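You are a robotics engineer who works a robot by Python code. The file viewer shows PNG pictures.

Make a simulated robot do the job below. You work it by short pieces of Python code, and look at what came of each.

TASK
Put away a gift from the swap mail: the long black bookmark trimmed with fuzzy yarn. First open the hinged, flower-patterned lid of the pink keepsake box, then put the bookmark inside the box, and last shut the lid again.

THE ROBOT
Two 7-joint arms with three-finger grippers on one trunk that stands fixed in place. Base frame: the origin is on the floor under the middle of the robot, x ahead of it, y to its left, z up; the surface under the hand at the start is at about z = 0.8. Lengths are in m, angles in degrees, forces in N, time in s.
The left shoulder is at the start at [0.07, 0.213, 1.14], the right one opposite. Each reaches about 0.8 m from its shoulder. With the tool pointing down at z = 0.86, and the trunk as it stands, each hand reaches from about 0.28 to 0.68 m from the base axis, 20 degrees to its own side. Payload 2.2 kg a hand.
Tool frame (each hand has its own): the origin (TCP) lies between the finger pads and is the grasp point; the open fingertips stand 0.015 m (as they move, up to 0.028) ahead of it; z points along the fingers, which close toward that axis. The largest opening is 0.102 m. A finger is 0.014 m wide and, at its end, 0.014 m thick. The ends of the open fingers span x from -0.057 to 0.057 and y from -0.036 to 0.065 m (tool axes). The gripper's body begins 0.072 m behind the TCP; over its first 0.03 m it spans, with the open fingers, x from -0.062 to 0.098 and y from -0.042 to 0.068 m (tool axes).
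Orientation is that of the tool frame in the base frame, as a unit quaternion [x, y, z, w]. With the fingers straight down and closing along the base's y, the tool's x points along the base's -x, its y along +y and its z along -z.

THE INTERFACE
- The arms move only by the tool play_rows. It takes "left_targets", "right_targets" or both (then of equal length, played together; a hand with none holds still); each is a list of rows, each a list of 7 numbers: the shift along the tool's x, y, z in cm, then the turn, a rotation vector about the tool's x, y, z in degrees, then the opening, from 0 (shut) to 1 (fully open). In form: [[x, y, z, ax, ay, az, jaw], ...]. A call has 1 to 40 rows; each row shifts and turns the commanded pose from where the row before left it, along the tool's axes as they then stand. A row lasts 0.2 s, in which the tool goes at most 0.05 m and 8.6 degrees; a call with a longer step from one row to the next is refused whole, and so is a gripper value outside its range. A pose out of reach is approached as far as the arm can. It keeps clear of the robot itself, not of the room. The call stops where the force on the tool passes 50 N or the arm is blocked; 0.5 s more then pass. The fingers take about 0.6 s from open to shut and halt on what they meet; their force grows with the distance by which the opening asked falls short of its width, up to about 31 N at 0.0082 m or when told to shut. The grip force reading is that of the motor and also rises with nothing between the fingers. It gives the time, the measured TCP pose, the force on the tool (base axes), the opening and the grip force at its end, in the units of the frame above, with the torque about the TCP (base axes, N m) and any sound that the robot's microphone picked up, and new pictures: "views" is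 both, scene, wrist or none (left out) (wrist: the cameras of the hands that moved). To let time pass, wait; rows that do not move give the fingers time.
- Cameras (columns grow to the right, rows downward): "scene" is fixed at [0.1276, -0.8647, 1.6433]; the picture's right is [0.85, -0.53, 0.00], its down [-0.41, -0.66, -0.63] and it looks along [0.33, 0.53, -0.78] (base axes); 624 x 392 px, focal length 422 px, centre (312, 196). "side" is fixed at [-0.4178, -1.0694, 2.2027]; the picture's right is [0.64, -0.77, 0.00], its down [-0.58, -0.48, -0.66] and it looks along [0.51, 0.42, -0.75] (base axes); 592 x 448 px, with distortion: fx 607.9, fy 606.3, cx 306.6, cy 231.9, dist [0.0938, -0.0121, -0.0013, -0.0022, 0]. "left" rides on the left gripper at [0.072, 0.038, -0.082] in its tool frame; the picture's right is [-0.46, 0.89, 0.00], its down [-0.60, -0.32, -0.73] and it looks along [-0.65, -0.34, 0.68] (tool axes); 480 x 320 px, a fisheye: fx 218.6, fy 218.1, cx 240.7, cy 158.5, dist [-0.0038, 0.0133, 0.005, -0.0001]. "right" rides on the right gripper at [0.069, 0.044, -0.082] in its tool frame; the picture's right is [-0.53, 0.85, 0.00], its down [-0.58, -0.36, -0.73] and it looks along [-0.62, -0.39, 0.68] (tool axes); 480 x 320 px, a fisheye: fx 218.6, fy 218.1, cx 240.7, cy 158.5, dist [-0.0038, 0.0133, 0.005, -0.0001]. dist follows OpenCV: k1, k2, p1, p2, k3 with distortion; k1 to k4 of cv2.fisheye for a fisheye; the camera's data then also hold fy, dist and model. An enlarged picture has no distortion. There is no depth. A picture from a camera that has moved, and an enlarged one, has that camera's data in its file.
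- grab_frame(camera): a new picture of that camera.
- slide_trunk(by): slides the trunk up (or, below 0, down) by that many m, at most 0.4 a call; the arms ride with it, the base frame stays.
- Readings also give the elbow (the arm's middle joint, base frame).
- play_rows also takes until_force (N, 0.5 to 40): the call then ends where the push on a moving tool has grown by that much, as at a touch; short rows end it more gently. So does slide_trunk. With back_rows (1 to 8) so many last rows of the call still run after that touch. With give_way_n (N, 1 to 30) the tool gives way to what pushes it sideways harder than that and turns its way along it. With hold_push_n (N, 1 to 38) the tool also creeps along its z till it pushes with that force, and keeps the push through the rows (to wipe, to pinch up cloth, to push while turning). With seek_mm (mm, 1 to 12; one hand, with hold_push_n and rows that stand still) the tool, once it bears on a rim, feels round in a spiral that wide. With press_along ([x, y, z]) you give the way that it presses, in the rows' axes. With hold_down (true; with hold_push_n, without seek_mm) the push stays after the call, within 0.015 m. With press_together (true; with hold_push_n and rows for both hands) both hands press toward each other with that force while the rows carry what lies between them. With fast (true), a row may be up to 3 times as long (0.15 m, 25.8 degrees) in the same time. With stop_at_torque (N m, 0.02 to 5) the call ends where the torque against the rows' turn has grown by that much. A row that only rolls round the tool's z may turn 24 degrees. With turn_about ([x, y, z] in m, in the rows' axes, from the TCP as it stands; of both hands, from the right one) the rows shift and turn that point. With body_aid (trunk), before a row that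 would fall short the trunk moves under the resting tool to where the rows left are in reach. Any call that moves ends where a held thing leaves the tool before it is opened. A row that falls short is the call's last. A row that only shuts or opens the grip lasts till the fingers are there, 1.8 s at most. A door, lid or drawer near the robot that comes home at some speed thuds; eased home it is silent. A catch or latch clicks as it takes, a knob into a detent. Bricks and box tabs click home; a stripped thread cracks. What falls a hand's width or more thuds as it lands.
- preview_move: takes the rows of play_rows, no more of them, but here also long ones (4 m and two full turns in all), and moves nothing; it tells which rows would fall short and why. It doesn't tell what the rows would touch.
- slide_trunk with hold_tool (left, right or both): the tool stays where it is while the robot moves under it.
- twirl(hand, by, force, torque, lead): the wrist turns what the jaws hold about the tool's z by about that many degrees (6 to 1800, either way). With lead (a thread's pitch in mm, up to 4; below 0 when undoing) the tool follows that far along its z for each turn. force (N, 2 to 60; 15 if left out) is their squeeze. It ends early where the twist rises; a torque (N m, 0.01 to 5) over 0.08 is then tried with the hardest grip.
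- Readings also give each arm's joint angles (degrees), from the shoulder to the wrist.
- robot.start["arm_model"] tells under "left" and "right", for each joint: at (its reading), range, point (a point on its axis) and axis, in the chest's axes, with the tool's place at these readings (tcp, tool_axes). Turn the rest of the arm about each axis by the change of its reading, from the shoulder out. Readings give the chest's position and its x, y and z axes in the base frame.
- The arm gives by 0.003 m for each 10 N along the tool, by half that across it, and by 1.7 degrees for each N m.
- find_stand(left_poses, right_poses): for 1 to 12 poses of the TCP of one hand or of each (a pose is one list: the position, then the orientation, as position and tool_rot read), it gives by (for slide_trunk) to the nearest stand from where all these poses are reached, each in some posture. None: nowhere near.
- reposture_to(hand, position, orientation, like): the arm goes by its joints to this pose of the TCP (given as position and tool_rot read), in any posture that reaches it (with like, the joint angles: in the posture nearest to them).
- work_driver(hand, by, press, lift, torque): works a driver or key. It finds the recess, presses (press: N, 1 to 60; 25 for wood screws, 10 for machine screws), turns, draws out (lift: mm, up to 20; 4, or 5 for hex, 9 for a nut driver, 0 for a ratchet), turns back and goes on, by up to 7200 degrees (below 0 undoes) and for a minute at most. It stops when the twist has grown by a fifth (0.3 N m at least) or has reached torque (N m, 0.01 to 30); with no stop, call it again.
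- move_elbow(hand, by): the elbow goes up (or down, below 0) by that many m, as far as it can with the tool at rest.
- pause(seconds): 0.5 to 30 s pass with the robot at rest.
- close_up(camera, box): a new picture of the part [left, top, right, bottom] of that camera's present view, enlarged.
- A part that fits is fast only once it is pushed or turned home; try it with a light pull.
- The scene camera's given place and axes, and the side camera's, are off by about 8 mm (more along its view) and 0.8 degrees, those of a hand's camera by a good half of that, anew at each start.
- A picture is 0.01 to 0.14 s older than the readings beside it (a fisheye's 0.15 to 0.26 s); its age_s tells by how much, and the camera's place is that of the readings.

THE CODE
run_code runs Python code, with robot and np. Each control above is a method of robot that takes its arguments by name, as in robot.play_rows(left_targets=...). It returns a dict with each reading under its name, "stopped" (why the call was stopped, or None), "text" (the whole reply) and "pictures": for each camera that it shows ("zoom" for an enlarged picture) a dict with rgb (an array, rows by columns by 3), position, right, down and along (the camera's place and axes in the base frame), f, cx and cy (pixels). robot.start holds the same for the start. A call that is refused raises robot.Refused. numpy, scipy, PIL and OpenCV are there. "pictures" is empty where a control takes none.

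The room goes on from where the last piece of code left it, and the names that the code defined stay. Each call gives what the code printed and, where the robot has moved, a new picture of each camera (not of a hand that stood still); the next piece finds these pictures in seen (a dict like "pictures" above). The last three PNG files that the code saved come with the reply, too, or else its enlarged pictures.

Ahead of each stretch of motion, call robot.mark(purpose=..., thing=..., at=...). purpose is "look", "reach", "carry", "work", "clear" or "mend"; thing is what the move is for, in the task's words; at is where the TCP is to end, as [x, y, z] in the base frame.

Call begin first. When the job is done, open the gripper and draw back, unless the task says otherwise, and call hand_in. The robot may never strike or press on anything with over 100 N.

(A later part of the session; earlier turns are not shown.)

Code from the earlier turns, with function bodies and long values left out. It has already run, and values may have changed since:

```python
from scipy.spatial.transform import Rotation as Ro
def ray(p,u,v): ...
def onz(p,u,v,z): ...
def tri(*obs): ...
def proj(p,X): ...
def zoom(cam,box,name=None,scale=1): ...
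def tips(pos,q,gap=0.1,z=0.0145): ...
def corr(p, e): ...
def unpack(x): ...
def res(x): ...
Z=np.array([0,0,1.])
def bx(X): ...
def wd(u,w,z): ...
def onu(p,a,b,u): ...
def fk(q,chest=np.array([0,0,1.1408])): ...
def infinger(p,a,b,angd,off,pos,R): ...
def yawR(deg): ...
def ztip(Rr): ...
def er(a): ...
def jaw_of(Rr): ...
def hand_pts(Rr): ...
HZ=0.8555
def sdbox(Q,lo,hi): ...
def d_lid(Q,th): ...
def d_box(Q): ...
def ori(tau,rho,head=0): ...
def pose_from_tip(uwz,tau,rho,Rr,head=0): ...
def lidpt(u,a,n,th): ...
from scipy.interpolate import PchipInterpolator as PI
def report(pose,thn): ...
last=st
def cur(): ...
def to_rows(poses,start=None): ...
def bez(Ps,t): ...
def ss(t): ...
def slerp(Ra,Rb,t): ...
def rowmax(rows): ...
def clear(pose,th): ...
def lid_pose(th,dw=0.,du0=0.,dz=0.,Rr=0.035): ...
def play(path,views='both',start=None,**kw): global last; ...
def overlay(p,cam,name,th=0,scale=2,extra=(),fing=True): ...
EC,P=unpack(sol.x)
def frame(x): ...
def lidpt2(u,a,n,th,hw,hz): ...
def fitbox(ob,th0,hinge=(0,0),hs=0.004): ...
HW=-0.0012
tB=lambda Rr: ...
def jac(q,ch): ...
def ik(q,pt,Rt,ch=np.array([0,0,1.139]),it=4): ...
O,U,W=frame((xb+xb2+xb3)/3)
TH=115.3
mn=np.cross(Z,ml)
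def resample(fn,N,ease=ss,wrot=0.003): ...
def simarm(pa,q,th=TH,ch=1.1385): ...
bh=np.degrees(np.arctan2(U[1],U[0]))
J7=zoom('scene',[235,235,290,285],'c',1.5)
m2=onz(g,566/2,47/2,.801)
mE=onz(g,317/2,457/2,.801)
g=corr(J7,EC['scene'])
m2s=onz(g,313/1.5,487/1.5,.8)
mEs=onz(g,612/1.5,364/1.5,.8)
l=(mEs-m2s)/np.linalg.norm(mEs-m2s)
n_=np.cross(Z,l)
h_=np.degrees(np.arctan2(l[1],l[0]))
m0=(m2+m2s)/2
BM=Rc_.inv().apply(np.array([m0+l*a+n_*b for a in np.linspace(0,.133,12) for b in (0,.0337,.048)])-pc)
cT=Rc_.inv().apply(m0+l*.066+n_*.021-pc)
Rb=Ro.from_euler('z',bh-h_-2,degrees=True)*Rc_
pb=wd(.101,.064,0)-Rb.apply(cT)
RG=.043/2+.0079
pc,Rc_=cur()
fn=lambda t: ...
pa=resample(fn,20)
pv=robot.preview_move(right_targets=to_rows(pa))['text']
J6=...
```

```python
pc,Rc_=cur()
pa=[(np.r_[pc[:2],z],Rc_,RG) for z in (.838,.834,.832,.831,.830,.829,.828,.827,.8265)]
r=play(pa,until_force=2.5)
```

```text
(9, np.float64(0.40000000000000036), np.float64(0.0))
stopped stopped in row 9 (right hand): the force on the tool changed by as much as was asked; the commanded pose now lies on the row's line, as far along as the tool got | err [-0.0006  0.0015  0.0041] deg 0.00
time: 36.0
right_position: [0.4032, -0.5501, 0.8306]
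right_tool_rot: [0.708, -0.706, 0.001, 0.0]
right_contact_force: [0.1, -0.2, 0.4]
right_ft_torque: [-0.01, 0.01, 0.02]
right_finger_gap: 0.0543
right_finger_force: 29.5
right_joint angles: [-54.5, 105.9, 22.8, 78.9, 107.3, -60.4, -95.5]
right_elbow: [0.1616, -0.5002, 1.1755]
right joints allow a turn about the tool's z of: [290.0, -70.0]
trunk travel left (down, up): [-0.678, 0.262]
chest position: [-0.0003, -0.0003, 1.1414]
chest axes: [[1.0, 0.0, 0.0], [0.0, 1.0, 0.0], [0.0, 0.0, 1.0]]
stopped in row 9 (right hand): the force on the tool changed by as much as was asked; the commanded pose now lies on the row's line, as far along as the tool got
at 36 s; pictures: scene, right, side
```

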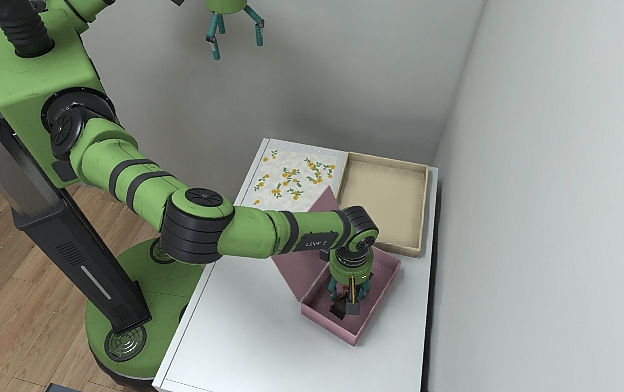

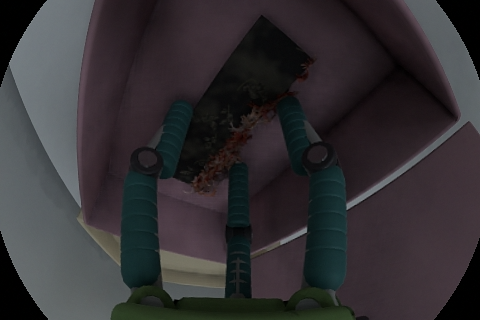

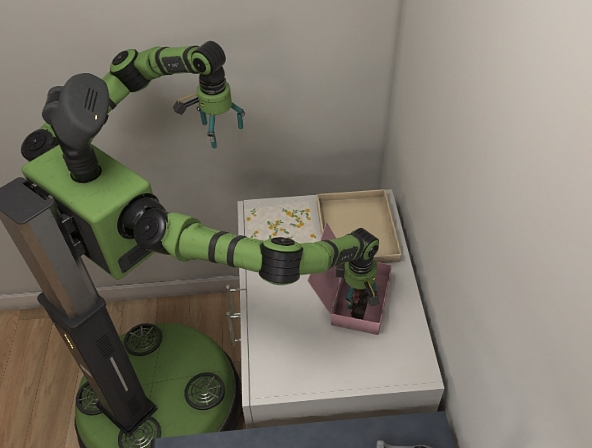

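```python
LW=.139
def ori(tau,rho): return Ro.from_rotvec(W*np.radians(tau))*yawR(np.degrees(np.arctan2(U[1],U[0]))-30+rho)
def lid_pose2(th,Rr=.034,off=(0,0,0)):
    f=lambda xs,ys: float(PI(xs,ys)(th))
    tau=f([-5,20,60,90,110],[50,50,43,31,22]);rho=f([-5,4,12,30,50,70,90,110],[0,0,8,36,61,77,86,90])
    a=f([-5,0,10,20,50,75,110],[.1378,.1376,.136,.1338,.129,.125,.125]);s_=f([-5,0,20,50,75,110],[.0215,.0215,.024,.028,.031,.031])
    R=ori(tau,rho);d=R.apply(Z);t=np.radians(max(th,0))
    ea=np.cos(t)*W+np.sin(t)*Z;en=-np.sin(t)*W+np.cos(t)*Z
    c=wd(0,HW,HZ)+ea*(a-HW)+Z*np.radians(min(th,0))*a
    if d@en<0:
        m=np.cross(ea,d);m/=np.linalg.norm(m);m*=np.sign(m@en);tip=c-.007*m+s_*d
    else: tip=c-.007*en+s_*(d-en*(d@en))
    tip=tip+off[0]*U+off[1]*W+off[2]*Z
    return tip-R.apply(er(330)*Rr+Z*ztip(Rr)),R,Rr+.001
for th in (108,100,90,80,70,60,50,40,30,20,16,12,8,4,0,-2):
    p,R,Rr=lid_pose2(th);report((p,R,.034),th)
    print('      ',[bx(p+R.apply(er(a)*Rr+Z*ztip(Rr))) for a in (210,90)])
pc,Rc_=cur();RO=.042
ps_,Rs_,_=lid_pose2(105,RO)
report((ps_,Rs_,RO),105)
fn=lambda t:(bez([pc,pc+Z*.12,wd(.06,.045,1.07),ps_+Z*.11-U*.0+W*.02,ps_+Z*.065-U*.01-W*.012,ps_],t),slerp(Rc_,Rs_,ss((t-.15)/.7)),RO+.001)
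pa=resample(fn,15)
q=simarm(pa,last['right_joint angles'])
TS=[104,102,99,95,91,87,83,79,75,71,66,61,56,51,46,41,36,32,28,25,22.5,21,20]
pcl=[lid_pose2(t,RO+(.034-RO)*ss((105-t)/16)) for t in TS]
print();q=simarm(pcl[::2]+[lid_pose2(t) for t in (14,8,0,-2)]+[lid_pose2(-2,off=(-.04,0,.02))],q,th=0)
print(rowmax(to_rows(pa+pcl)),robot.preview_move(right_targets=to_rows(pa+pcl+[lid_pose2(8),lid_pose2(-2)]))['text'])
```

```text
5, 'A', 118.75, 'B'), (127.5, 'B', 147.75, 'C')]
       [array([ 0.0401, -0.0766,  0.964 ]), array([-0.0158, -0.0767,  0.9403])]
100 tipA [ 0.0125 -0.0115  0.9568] box 0.0949 A reach 0.350 [(85.0, 'Ak', 88.25, 'Ak'), (100.5, 'A', 112.0, 'B'), (121.5, 'B', 139.75, 'C')]
       [array([ 0.0421, -0.0622,  0.9685]), array([-0.0121, -0.0638,  0.9414])]
90 tipA [0.0144 0.0058 0.9577] box 0.0942 C reach 0.369 [(75.0, 'A', 81.25, 'A'), (90.75, 'A', 103.75, 'B'), (113.25, 'B', 129.75, 'C')]
       [array([ 0.0448, -0.0435,  0.9728]), array([-0.007 , -0.0477,  0.9416])]
80 tipA [0.0146 0.0274 0.9558] box 0.0847 C reach 0.392 [(65.0, 'A', 69.25, 'A'), (80.75, 'A', 93.75, 'B'), (111.25, 'C', 119.75, 'C')]
       [array([ 0.0463, -0.0195,  0.975 ]), array([-0.0026, -0.0277,  0.9402])]
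70 tipA [0.0151 0.0481 0.9508] box 0.0777 C reach 0.414 [(55.0, 'A', 58.0, 'A'), (70.75, 'A', 83.0, 'B'), (100.5, 'C', 109.75, 'C')]
       [array([0.0485, 0.0048, 0.9749]), array([ 0.0031, -0.0089,  0.9372])]
60 tipA [0.0148 0.0683 0.9441] box 0.0746 C reach 0.437 [(45.0, 'A', 47.5, 'A'), (60.5, 'A', 71.25, 'B'), (88.0, 'C', 99.75, 'C')]
       [array([0.0504, 0.0302, 0.9735]), array([0.0087, 0.0095, 0.9346])]
50 tipA [0.0141 0.087  0.9339] box 0.0710 C reach 0.459 [(35.0, 'A', 37.25, 'A'), (50.5, 'A', 59.25, 'B'), (77.25, 'C', 89.75, 'Ck')]
       [array([0.0521, 0.0567, 0.9687]), array([0.015 , 0.0273, 0.9309])]
40 tipA [0.0135 0.1034 0.9198] box 0.0578 A reach 0.481 [(25.0, 'A', 27.25, 'A'), (40.5, 'A', 47.25, 'B'), (67.75, 'C', 79.75, 'Ck')]
       [array([0.0536, 0.0839, 0.9598]), array([0.0225, 0.0446, 0.9257])]
30 tipA [0.0128 0.117  0.9027] box 0.0407 A reach 0.502 [(15.0, 'A', 17.5, 'A'), (30.5, 'A', 36.5, 'B'), (63.75, 'Ck', 69.75, 'Ck')]
       [array([0.0536, 0.1113, 0.9461]), array([0.0304, 0.0622, 0.919 ])]
20 tipA [0.0118 0.1275 0.883 ] box 0.0205 A reach 0.523 [(5.0, 'A', 7.75, 'A'), (20.25, 'A', 28.75, 'C'), (55.0, 'Ck', 59.75, 'Ck')]
       [array([0.0516, 0.1386, 0.9262]), array([0.0384, 0.0815, 0.9105])]
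16 tipA [0.0112 0.1309 0.8746] box 0.0122 A reach 0.531 [(1.0, 'A', 4.0, 'A'), (16.25, 'A', 24.5, 'C'), (50.5, 'Ck', 55.75, 'Ck')]
       [array([0.0501, 0.1484, 0.9166]), array([0.041 , 0.0895, 0.9058])]
12 tipA [0.0107 0.1337 0.866 ] box 0.0046 A reach 0.539 [(-3.0, 'A', 0.25, 'A'), (12.25, 'A', 20.0, 'C'), (46.25, 'Ck', 51.75, 'Ck')]
       [array([0.0483, 0.1566, 0.9065]), array([0.0429, 0.0965, 0.9   ])]
8 tipA [0.0102 0.1358 0.857 ] box 0.0003 A reach 0.545 [(-6.0, 'A', -3.5, 'A'), (8.25, 'A', 15.75, 'C'), (42.0, 'Cp', 47.75, 'Cp')]
       [array([0.0463, 0.1635, 0.8958]), array([0.0444, 0.103 , 0.8935])]
4 tipA [0.0098 0.1372 0.8478] box 0.0015 A reach 0.550 [(4.25, 'A', 11.25, 'C'), (38.25, 'Cp', 43.75, 'Cp')]
       [array([0.045 , 0.1675, 0.8855]), array([0.045 , 0.1069, 0.8855])]
0 tipA [0.0097 0.1376 0.8382] box 0.0019 A reach 0.553 [(0.0, 'A', 6.25, 'C'), (34.5, 'Cp', 39.75, 'Cp')]
       [array([0.0449, 0.1679, 0.8759]), array([0.0449, 0.1073, 0.8759])]
-2 tipA [0.0097 0.1377 0.8334] box 0.0020 A reach 0.554 [(-2.0, 'A', 3.75, 'C'), (32.5, 'Cp', 37.75, 'Cp')]
       [array([0.0449, 0.168 , 0.8711]), array([0.0449, 0.1074, 0.8711])]
105 tipA [ 0.0115 -0.02    0.9556] box 0.0951 A reach 0.333 [(90.0, 'Ak', 91.25, 'Ak'), (105.5, 'A', 121.75, 'B'), (128.25, 'B', 144.75, 'C')]
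[0.0977 0.0543 0.8354] lid 0.0153 Bk box 0.0110 Ak table 0.0076 C fore 0.129 elb [ 0.16 -0.5   1.17] [-52. 105.  22.  80. 106. -62. -95.]
[0.0974 0.0542 0.849 ] lid 0.0204 Bk box 0.0179 Ak table 0.0212 C fore 0.137 elb [ 0.15 -0.5   1.17] [-49. 104.  22.  81. 105. -65. -94.]
[0.0961 0.0537 0.87  ] lid 0.0222 B box 0.0192 B table 0.0422 C fore 0.150 elb [ 0.14 -0.51  1.17] [-43. 102.  22.  82. 102. -70. -94.]
[0.0932 0.0523 0.8969] lid 0.0270 B box 0.0253 B table 0.0691 C fore 0.166 elb [ 0.13 -0.51  1.17] [-36. 100.  22.  84. 100. -76. -93.]
[0.0879 0.049  0.9281] lid 0.0374 B box 0.0492 B table 0.1002 C fore 0.181 elb [ 0.12 -0.51  1.17] [-28.  97.  22.  86.  96. -84. -92.]
[0.0795 0.0427 0.9615] lid 0.0463 B box 0.0801 C table 0.1330 C fore 0.192 elb [ 0.1  -0.51  1.15] [-19.  92.  24.  88.  92. -94. -91.]
[0.0676 0.0321 0.9943] lid 0.0517 B box 0.1091 C table 0.1642 C fore 0.192 elb [ 0.09 -0.51  1.12] [  -9.   84.   29.   92.   86. -106.  -90.]
[0.0526 0.0164 1.0226] lid 0.0507 C box 0.1347 C table 0.1901 C fore 0.187 elb [ 0.09 -0.51  1.08] [  -5.   77.   38.   97.   82. -117.  -89.]
[ 0.0355 -0.0045  1.0422] lid 0.0405 C box 0.1532 C table 0.2067 C fore 0.182 elb [ 0.08 -0.5   1.05] [  -3.   70.   49.  103.   82. -125.  -86.]
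[ 0.0185 -0.0287  1.0484] lid 0.0315 C box 0.1624 C table 0.2099 C fore 0.176 elb [ 0.08 -0.49  1.02] [  -2.   63.   58.  110.   83. -131.  -83.]
[ 0.0055 -0.0507  1.0372] lid 0.0260 C box 0.1557 A table 0.1966 C fore 0.170 elb [ 0.08 -0.48  0.99] [  -3.   55.   65.  116.   84. -134.  -82.]
[ 0.0006 -0.0621  1.0141] lid 0.0262 C box 0.1338 A table 0.1729 C fore 0.166 elb [ 0.07 -0.46  0.96] [  -4.   50.   67.  120.   82. -134.  -84.]
[ 0.001  -0.064   0.9932] lid 0.0184 B box 0.1135 A table 0.1521 C fore 0.162 elb [ 0.06 -0.45  0.95] [  -6.   46.   67.  122.   79. -133.  -87.]
[ 0.0025 -0.0628  0.9797] lid 0.0153 B box 0.1000 A table 0.1386 C fore 0.159 elb [ 0.06 -0.44  0.94] [  -7.   44.   66.  122.   77. -131.  -89.]
[ 0.0032 -0.062   0.975 ] lid 0.0145 B box 0.0952 A table 0.1339 C fore 0.157 elb [ 0.05 -0.44  0.94] [  -8.   44.   66.  122.   76. -131.  -90.]

[ 0.0033 -0.0602  0.9753] lid 0.0927 A box 0.0952 A table 0.1340 C fore 0.248 elb [ 0.06 -0.44  0.94] [  -8.   44.   66.  121.   76. -130.  -90.]
[ 0.0038 -0.0492  0.9772] lid 0.0927 A box 0.0952 A table 0.1352 C fore 0.246 elb [ 0.06 -0.44  0.94] [  -7.   44.   67.  118.   76. -129.  -91.]
[ 0.0042 -0.0302  0.9791] lid 0.0929 A box 0.0954 C table 0.1371 C fore 0.243 elb [ 0.06 -0.44  0.94] [  -6.   44.   68.  114.   75. -127.  -93.]
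[ 0.0044 -0.0128  0.9784] lid 0.0848 C box 0.0874 C table 0.1363 C fore 0.239 elb [ 0.07 -0.44  0.94] [  -4.   44.   69.  109.   74. -124.  -95.]
[0.0053 0.0044 0.9759] lid 0.0781 C box 0.0806 C table 0.1341 C fore 0.233 elb [ 0.07 -0.44  0.94] [  -3.   44.   69.  104.   74. -122.  -95.]
[0.0064 0.0235 0.9721] lid 0.0734 C box 0.0759 C table 0.1314 C fore 0.227 elb [ 0.08 -0.44  0.94] [  -1.   45.   69.   98.   73. -120.  -94.]
[0.0078 0.0448 0.9668] lid 0.0706 C box 0.0731 C table 0.1286 C fore 0.220 elb [ 0.08 -0.45  0.95] [   1.   46.   68.   92.   72. -117.  -91.]
[0.0096 0.0654 0.9584] lid 0.0634 A box 0.0663 A table 0.1214 A fore 0.213 elb [ 0.09 -0.45  0.95] [   3.   47.   67.   85.   70. -115.  -86.]
[0.0117 0.0855 0.9472] lid 0.0480 A box 0.0508 A table 0.1060 A fore 0.205 elb [ 0.1  -0.45  0.96] [   6.   48.   66.   77.   68. -112.  -79.]
[0.0131 0.1008 0.9359] lid 0.0335 A box 0.0364 A table 0.0915 A fore 0.199 elb [ 0.11 -0.46  0.96] [   8.   49.   65.   71.   67. -110.  -72.]
[0.014  0.1113 0.9271] lid 0.0226 A box 0.0251 A table 0.0806 A fore 0.195 elb [ 0.11 -0.46  0.97] [  10.   50.   64.   66.   65. -109.  -66.]
[0.0143 0.116  0.9227] lid 0.0174 A box 0.0199 A table 0.0754 A fore 0.194 elb [ 0.12 -0.46  0.97] [  11.   51.   63.   64.   64. -108.  -63.]
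[0.0144 0.1262 0.9111] lid 0.0047 A box 0.0077 A table 0.0627 A fore 0.190 elb [ 0.12 -0.47  0.98] [  13.   52.   62.   58.   63. -106.  -58.]
[0.014  0.1341 0.8982] lid -0.0079 A box 0.0002 A table 0.0494 A fore 0.187 elb [ 0.12 -0.47  0.98] [  15.   53.   61.   53.   61. -105.  -54.]
[0.0135 0.1376 0.8794] lid 0.0010 A box 0.0019 A table 0.0306 A fore 0.183 elb [ 0.13 -0.47  0.99] [  15.   53.   60.   49.   60. -102.  -54.]
[0.0135 0.1377 0.8746] lid 0.0047 A box 0.0020 A table 0.0258 A fore 0.181 elb [ 0.13 -0.47  0.98] [  15.   53.   60.   48.   60. -102.  -55.]
[-0.0265  0.1377  0.8946] lid 0.0243 A box 0.0283 A table 0.0458 A fore 0.212 elb [ 0.11 -0.48  1.  ] [  11.   57.   65.   45.   62. -105.  -57.]
(38, np.float64(3.638709496633128), np.float64(6.621087661060221)) every row is in reach
at 38 s; pictures: scene, side
```

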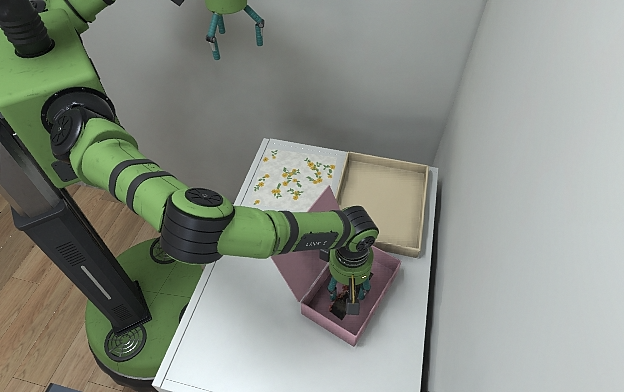

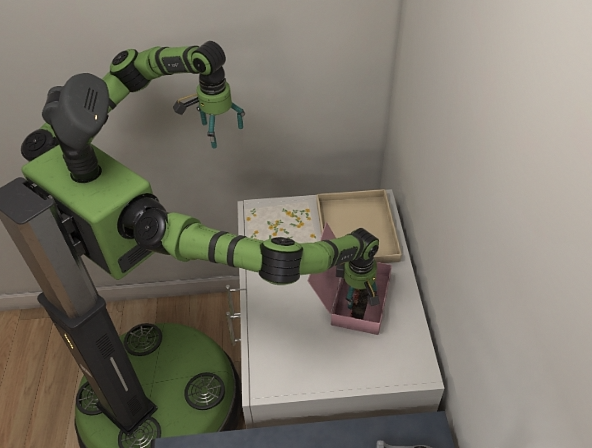

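```python
_lp2=lid_pose2
def lid_pose3(th,Rr=.034,off=(0,0,0)):
    k=ss((th-45)/50);t=np.radians(th)
    return _lp2(th,Rr,np.array(off)+k*np.array([.003,-.005*np.cos(t),-.005*np.sin(t)]))
for th in (100,90,80,70,60): p,R,Rr=lid_pose3(th);report((p,R,.034),th)
pc,Rc_=cur()
ps_,Rs_,_=lid_pose3(104,RO)
fn=lambda t:(bez([pc,pc+Z*.12,wd(.06,.045,1.06),ps_+Z*.11+W*.02,ps_+Z*.065-U*.01-W*.012,ps_],t),slerp(Rc_,Rs_,ss((t-.15)/.7)),RO+.001)
pa=resample(fn,15)
print([clear(x,TH)[:13] for x in pa])
robot.mark(purpose='clear',thing='black bookmark, laid in the box',at=[float(x) for x in pc])
r=play([(pc,Rc_,RO+.001)],views='none')
if r['right_finger_gap']>.065:
    robot.mark(purpose='reach',thing='lid of the pink keepsake box',at=[float(x) for x in ps_])
    r=play(pa,start=(pc,Rc_))
    J3=zoom('right',[70,0,370,300]);overlay(J3,'right','a',th=TH)
    J4=zoom('scene',[240,170,430,365]);overlay(J4,'scene','b',th=TH,scale=1.5)
```

```text
100 tipA [ 0.0155 -0.0106  0.9519] box 0.0900 A reach 0.351 [(85.0, 'Ak', 86.25, 'Ak'), (100.5, 'A', 111.5, 'B'), (122.25, 'B', 139.75, 'C')]
90 tipA [0.0173 0.0058 0.9528] box 0.0897 C reach 0.368 [(75.0, 'A', 79.75, 'Ak'), (90.75, 'A', 103.75, 'B'), (114.0, 'B', 114.75, 'C'), (122.5, 'C', 129.75, 'C')]
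80 tipA [0.0169 0.0267 0.9519] box 0.0811 C reach 0.391 [(65.0, 'A', 69.0, 'A'), (81.0, 'A', 94.25, 'B'), (113.0, 'C', 119.75, 'C')]
70 tipA [0.0166 0.0473 0.9484] box 0.0754 C reach 0.413 [(55.0, 'A', 57.75, 'A'), (71.0, 'A', 83.25, 'B'), (101.25, 'C', 109.75, 'C')]
60 tipA [0.0154 0.0677 0.9431] box 0.0737 C reach 0.436 [(45.0, 'A', 47.25, 'A'), (60.75, 'A', 71.25, 'B'), (88.5, 'C', 99.75, 'C')]
['lid 0.0153 Bk', 'lid 0.0203 Bk', 'lid 0.0223 B ', 'lid 0.0265 B ', 'lid 0.0367 B ', 'lid 0.0454 B ', 'lid 0.0506 B ', 'lid 0.0491 C ', 'lid 0.0377 C ', 'lid 0.0261 C ', 'lid 0.0194 C ', 'lid 0.0225 C ', 'lid 0.0141 B ', 'lid 0.0123 B ', 'lid 0.0115 B ']
(1, np.float64(0.0), np.float64(0.0))
stopped None | err [-0.0001  0.      0.    ] deg 0.00
time: 39.0
right_position: [0.4031, -0.5501, 0.8306]
right_tool_rot: [0.708, -0.706, 0.001, 0.0]
right_contact_force: [-0.5, 0.3, 0.0]
right_mean force: [-0.03, 0.02, 0.11]
right_ft_torque: [0.02, -0.01, -0.03]
right_finger_gap: 0.0696
right_finger_force: 0.1
right_joint angles: [-54.5, 105.9, 22.7, 78.9, 107.2, -60.4, -95.5]
right_elbow: [0.1597, -0.4989, 1.174]
right joints allow a turn about the tool's z of: [290.0, -70.0]
trunk travel left (down, up): [-0.678, 0.262]
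chest position: [-0.0003, -0.0003, 1.1414]
chest axes: [[1.0, 0.0, 0.0], [0.0, 1.0, 0.0], [0.0, 0.0, 1.0]]
(15, np.float64(3.5579329580950954), np.float64(5.9726945737501795))
stopped None | err [0.0008 0.0003 0.0002] deg 0.25
time: 42.3
right_position: [0.2728, -0.4867, 0.9706]
right_tool_rot: [-0.657, 0.723, -0.062, 0.204]
right_contact_force: [0.6, -0.9, 1.1]
right_ft_torque: [0.0, 0.01, 0.03]
right_finger_gap: 0.0696
right_finger_force: 0.1
right_joint angles: [-43.9, 51.8, 75.3, 121.1, 90.1, -101.8, -86.5]
right_elbow: [-0.0388, -0.4701, 1.0166]
right joints allow a turn about the tool's z of: [260.0, -80.0]
trunk travel left (down, up): [-0.678, 0.262]
chest position: [-0.0003, -0.0003, 1.1416]
chest axes: [[1.0, 0.0, 0.0], [0.0, 1.0, 0.0001], [0.0, -0.0001, 1.0]]
at 42 s; pictures: scene, right, side, a.png, b.png
```

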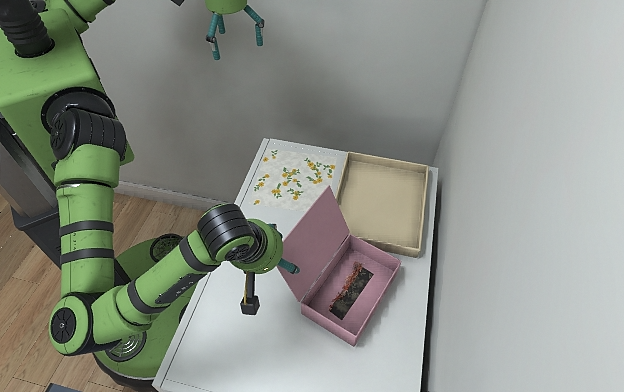

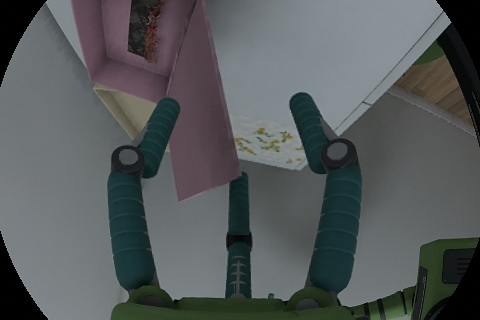

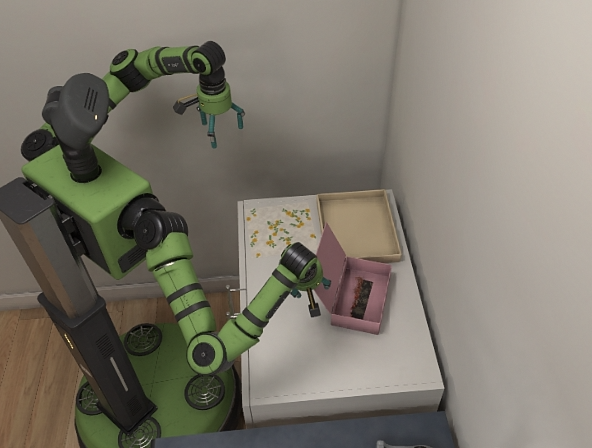

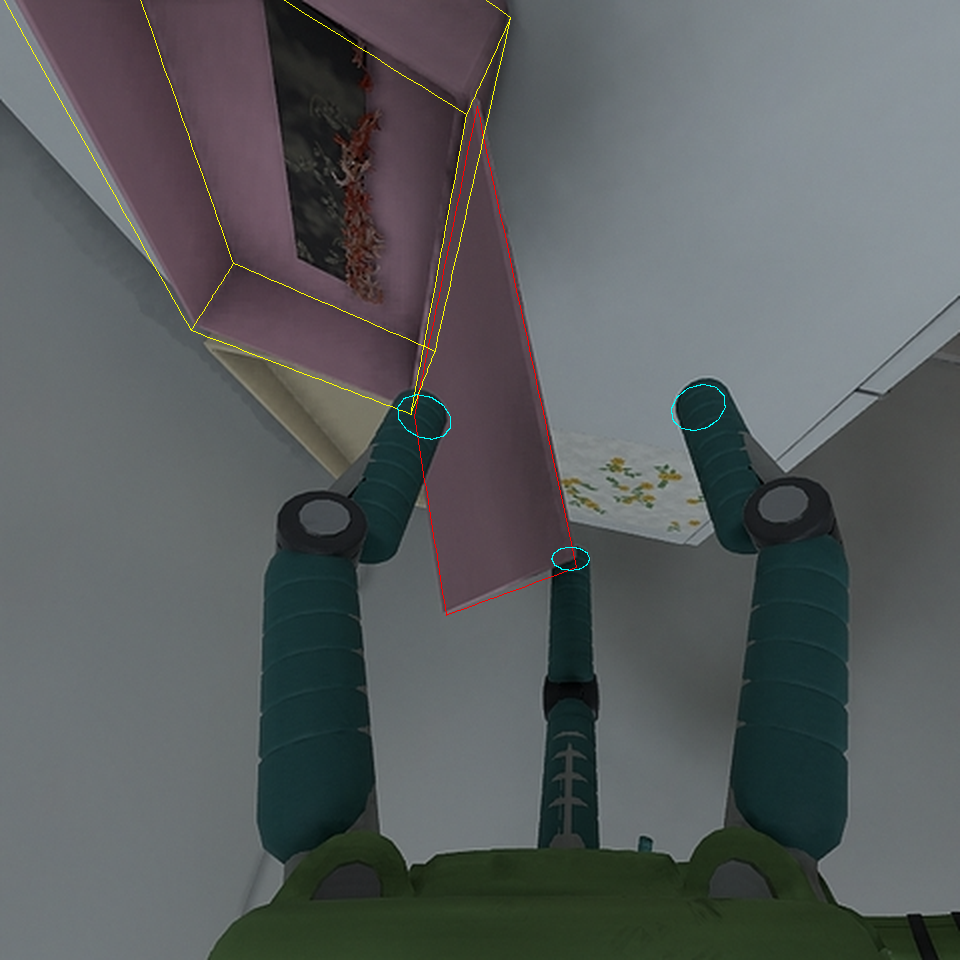

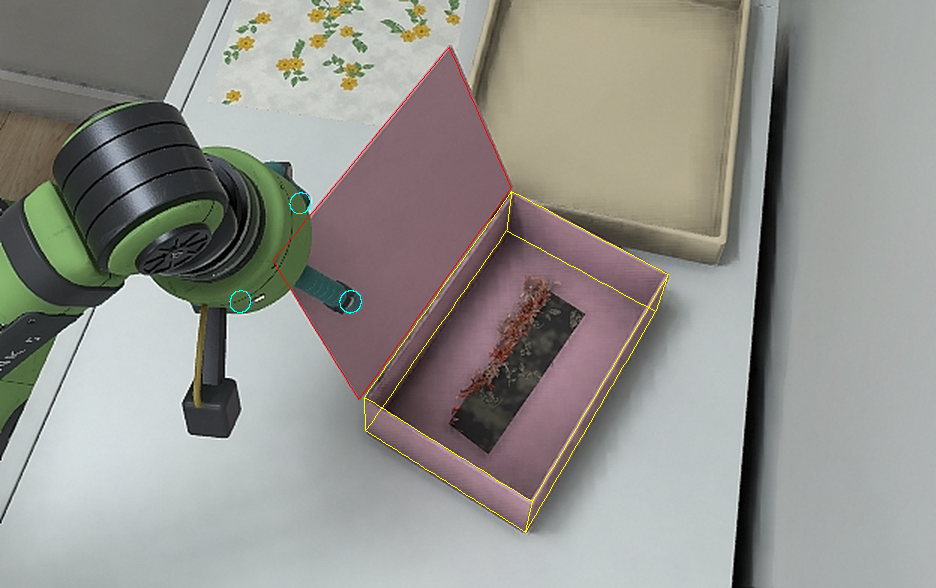

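```python
TS=[103.5,102,99.5,96,92,88,84,80,76,72,68,63,58,53,48,43,38,33,29,25.5,23,21.5,21]
RR=[.039,.0365]+[.034]*30
pcl=[lid_pose3(t,R_) for t,R_ in zip(TS,RR)]
robot.mark(purpose='work',thing='shut the lid of the pink keepsake box',at=[float(x) for x in lid_pose3(-2)[0]])
r=play(pcl,start=(ps_,Rs_))
J3=zoom('right',[110,0,330,220]);overlay(J3,'right','a',th=21)
J4=zoom('scene',[280,220,430,385]);overlay(J4,'scene','b',th=21,scale=1.5)
J5=zoom('side',[310,240,420,350]);overlay(J5,'side','c',th=21,scale=1.5)
```

```text
(23, np.float64(1.1764197859541707), np.float64(6.822793996054733))
stopped None | err [ 0.0003 -0.0011  0.0007] deg 0.40
time: 47.3
right_position: [0.3538, -0.6412, 0.9252]
right_tool_rot: [-0.135, 0.896, 0.12, 0.405]
right_contact_force: [-1.0, 0.0, -0.2]
right_ft_torque: [-0.01, 0.01, 0.03]
right_finger_gap: 0.0539
right_finger_force: 0.4
right_joint angles: [-25.2, 62.6, 54.3, 64.7, 103.1, -83.5, -62.2]
right_elbow: [0.0346, -0.4935, 1.0283]
right joints allow a turn about the tool's z of: [240.0, -110.0]
trunk travel left (down, up): [-0.678, 0.262]
chest position: [-0.0003, -0.0004, 1.1409]
chest axes: [[1.0, 0.0, 0.0], [0.0, 1.0, 0.0001], [0.0, -0.0001, 1.0]]
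at 47 s; pictures: scene, right, side, a.png, b.png, c.png
```

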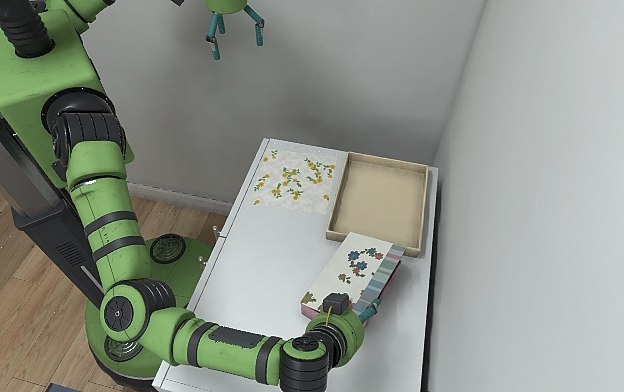

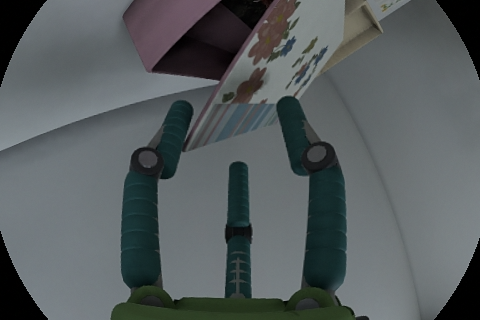

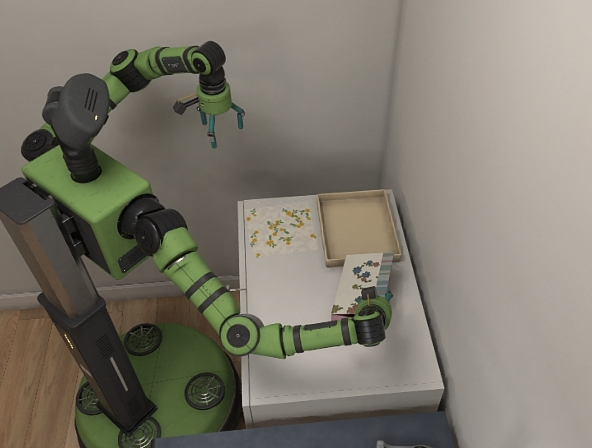

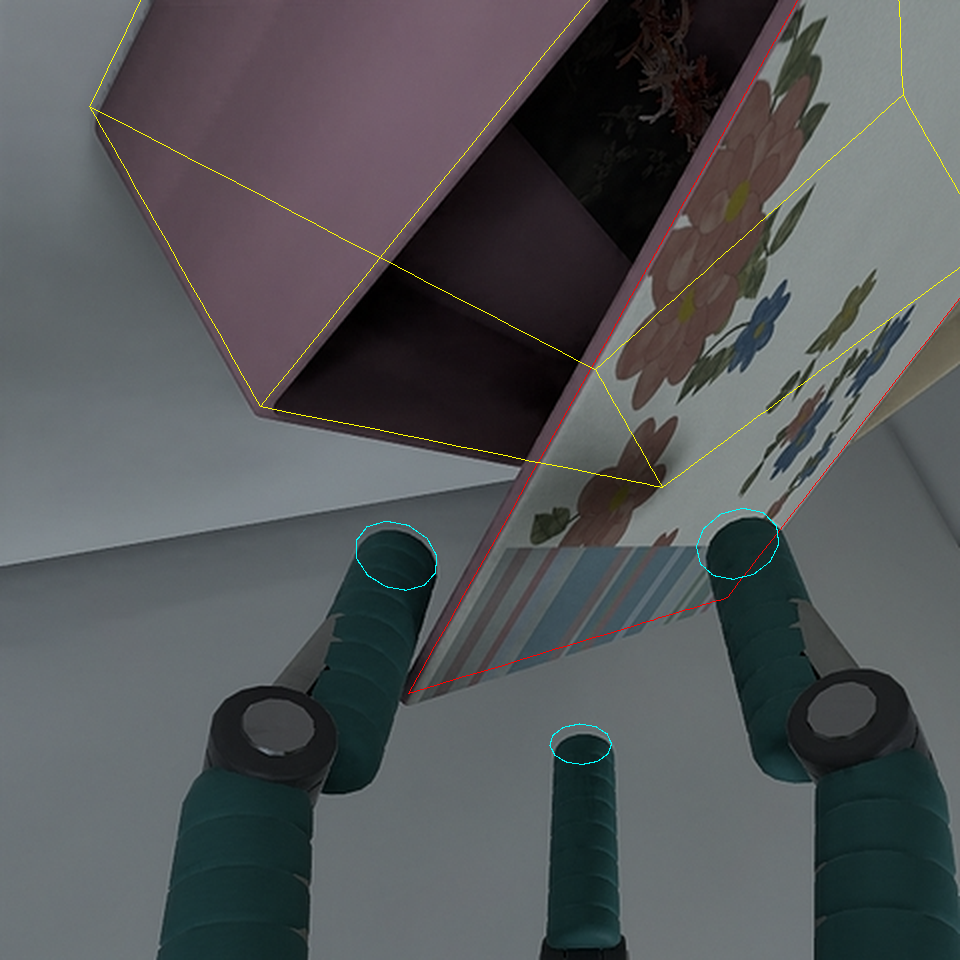

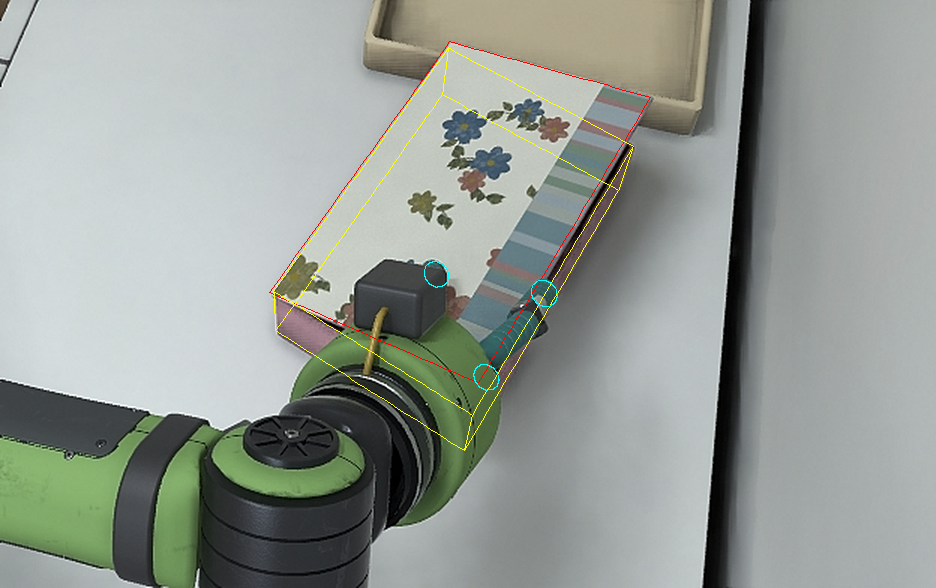

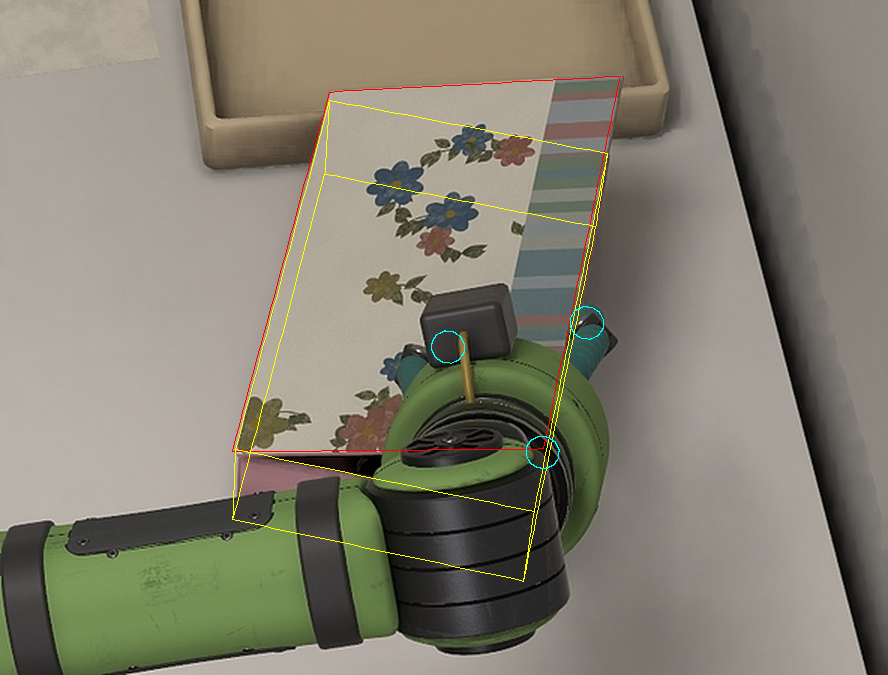

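```python
TS=[20,18,15.5,13,10.5,8,6,4.2,2.7,1.5,.6,-.2,-1,-1.8]
pe_=[lid_pose3(t,off=(0,float(np.interp(t,[0,5,10,15,21],[.0008,.001,.0015,.0015,0])),0)) for t in TS]
r=play(pe_,start=lid_pose3(21)[:2])
J3=zoom('right',[130,10,300,180]);overlay(J3,'right','a',th=0)
J4=zoom('scene',[280,220,430,385]);overlay(J4,'scene','b',th=0,scale=1.5)
```

```text
(14, np.float64(0.6871716547840231), np.float64(3.873036381428752))
stopped None | err [ 0.0014 -0.0006 -0.0002] deg 0.39
time: 50.4
right_position: [0.3647, -0.663, 0.8749]
right_tool_rot: [0.038, 0.906, 0.194, 0.374]
right_contact_force: [-0.1, 0.7, 0.2]
right_ft_torque: [0.0, 0.01, 0.01]
right_finger_gap: 0.0539
right_finger_force: 0.0
right_joint angles: [-12.5, 65.9, 36.7, 47.1, 106.8, -80.8, -53.0]
right_elbow: [0.0711, -0.4955, 1.0307]
right joints allow a turn about the tool's z of: [240.0, -120.0]
trunk travel left (down, up): [-0.678, 0.262]
chest position: [-0.0003, -0.0003, 1.1409]
chest axes: [[1.0, 0.0, 0.0], [0.0, 1.0, 0.0], [0.0, 0.0, 1.0]]
at 50 s; pictures: scene, right, side, a.png, b.png
```

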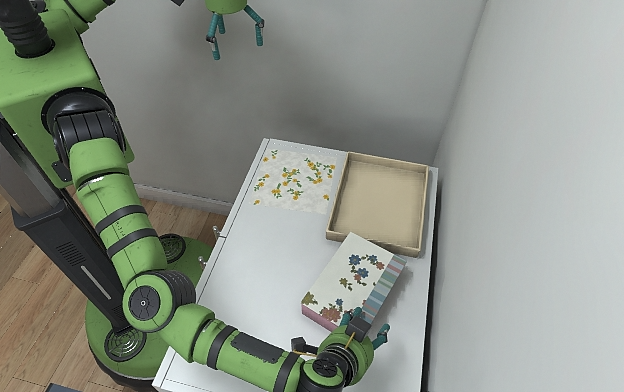

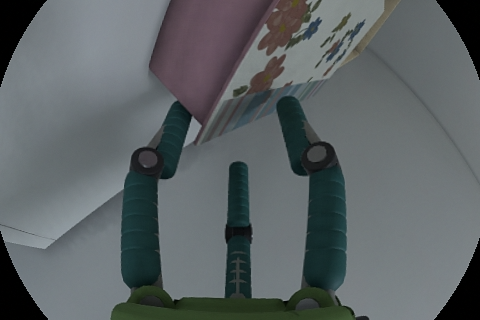

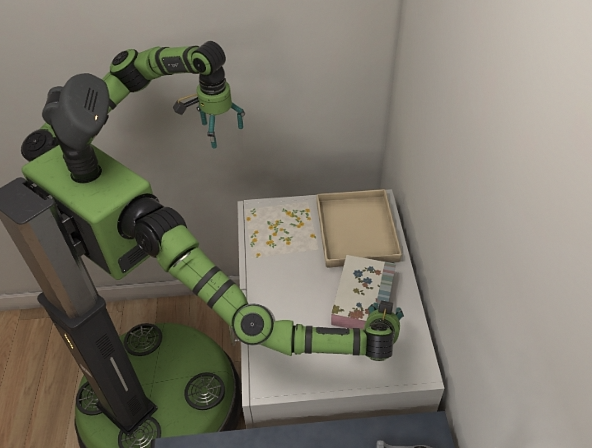

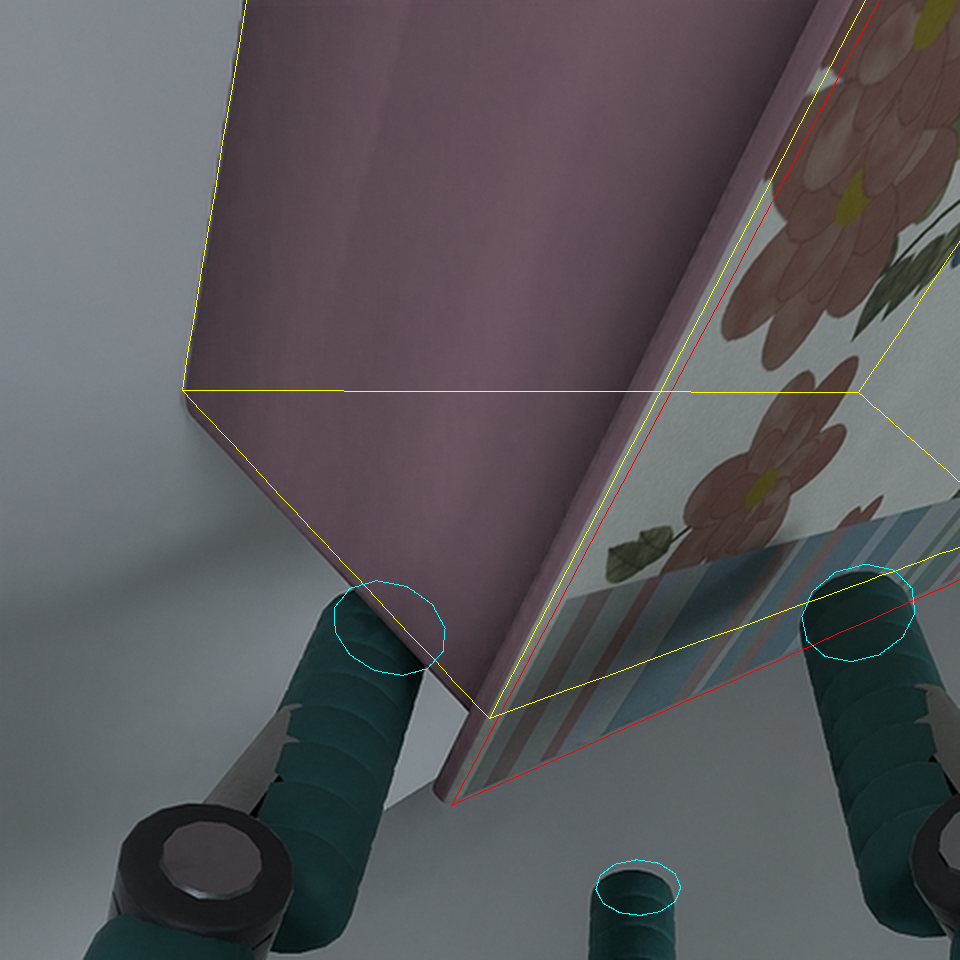

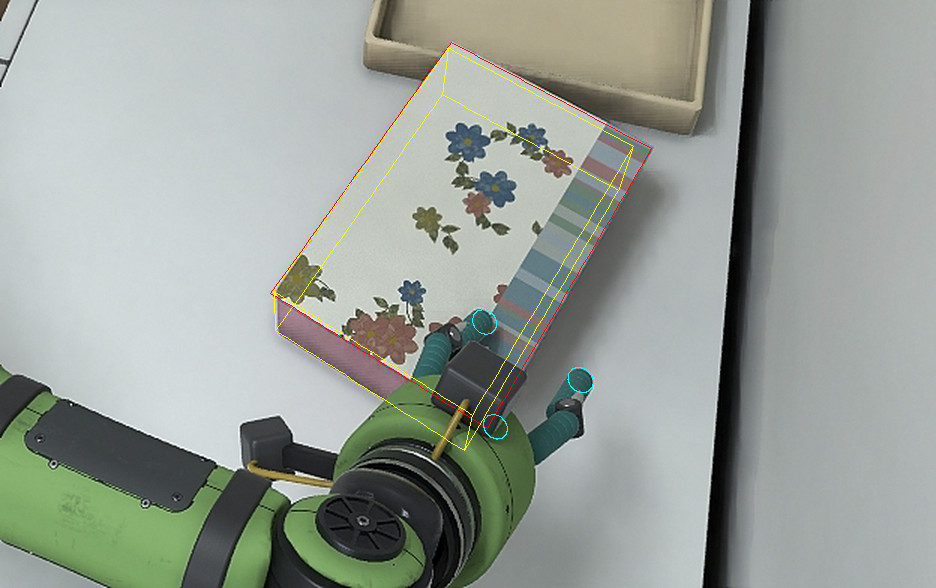

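```python
pc,Rc_=pe_[-1][:2]
pf=wd(-.055,.10,1.01)
fn=lambda t:(bez([pc,pc-U*.06+Z*.012+W*.003,pf-Z*.08+W*.02,pf],t),slerp(Rc_,ori(35,0),ss((t-.2)/.8)),.035+(.058-.035)*ss((t-.35)/.35))
pa=resample(fn,10)
for x in pa: print(clear(x,0))
pv=robot.preview_move(right_targets=to_rows(pa,(pc,Rc_)))['text'];print(pv)
if 'every row' in pv:
    robot.mark(purpose='clear',thing='lid of the pink keepsake box',at=[float(x) for x in pf])
    r=play(pa,start=(pc,Rc_))
    J3=zoom('right',[130,0,370,200],'a',2)
    J4=zoom('left',[30,60,150,170],'b',2)
    J5=zoom('scene',[240,130,445,360],'c',1.5)
```

```text
lid 0.0067 A box 0.0030 A table 0.0274 A
lid 0.0120 A box 0.0088 A table 0.0315 A
lid 0.0212 A box 0.0242 A table 0.0411 A
lid 0.0397 A box 0.0431 A table 0.0569 A
lid 0.0694 A box 0.0730 A table 0.0734 A
lid 0.0935 A box 0.0973 A table 0.0973 A
lid 0.1100 A box 0.1139 A table 0.1214 A
lid 0.1244 A box 0.1283 A table 0.1415 A
lid 0.1344 A box 0.1383 A table 0.1551 A
lid 0.1381 A box 0.1420 A table 0.1600 A
every row is in reach
(10, np.float64(2.43370909440833), np.float64(4.078099677193927))
stopped None | err [ 0.0005  0.     -0.0003] deg 0.39
time: 52.9
right_position: [0.2855, -0.657, 1.0097]
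right_tool_rot: [0.037, 0.954, 0.137, 0.265]
right_contact_force: [-0.4, -0.1, 0.3]
right_ft_torque: [0.0, -0.01, 0.03]
right_finger_gap: 0.0999
right_finger_force: 0.1
right_joint angles: [-41.6, 68.6, 79.9, 70.0, 93.4, -101.7, -31.2]
right_elbow: [0.0184, -0.5052, 1.0744]
right joints allow a turn about the tool's z of: [200.0, -140.0]
trunk travel left (down, up): [-0.678, 0.262]
chest position: [0.0003, 0.0003, 1.1432]
chest axes: [[1.0, 0.0, 0.0], [0.0, 1.0, 0.0], [0.0, 0.0, 1.0]]
at 53 s; pictures: scene, right, side, a.png, b.png, c.png
```

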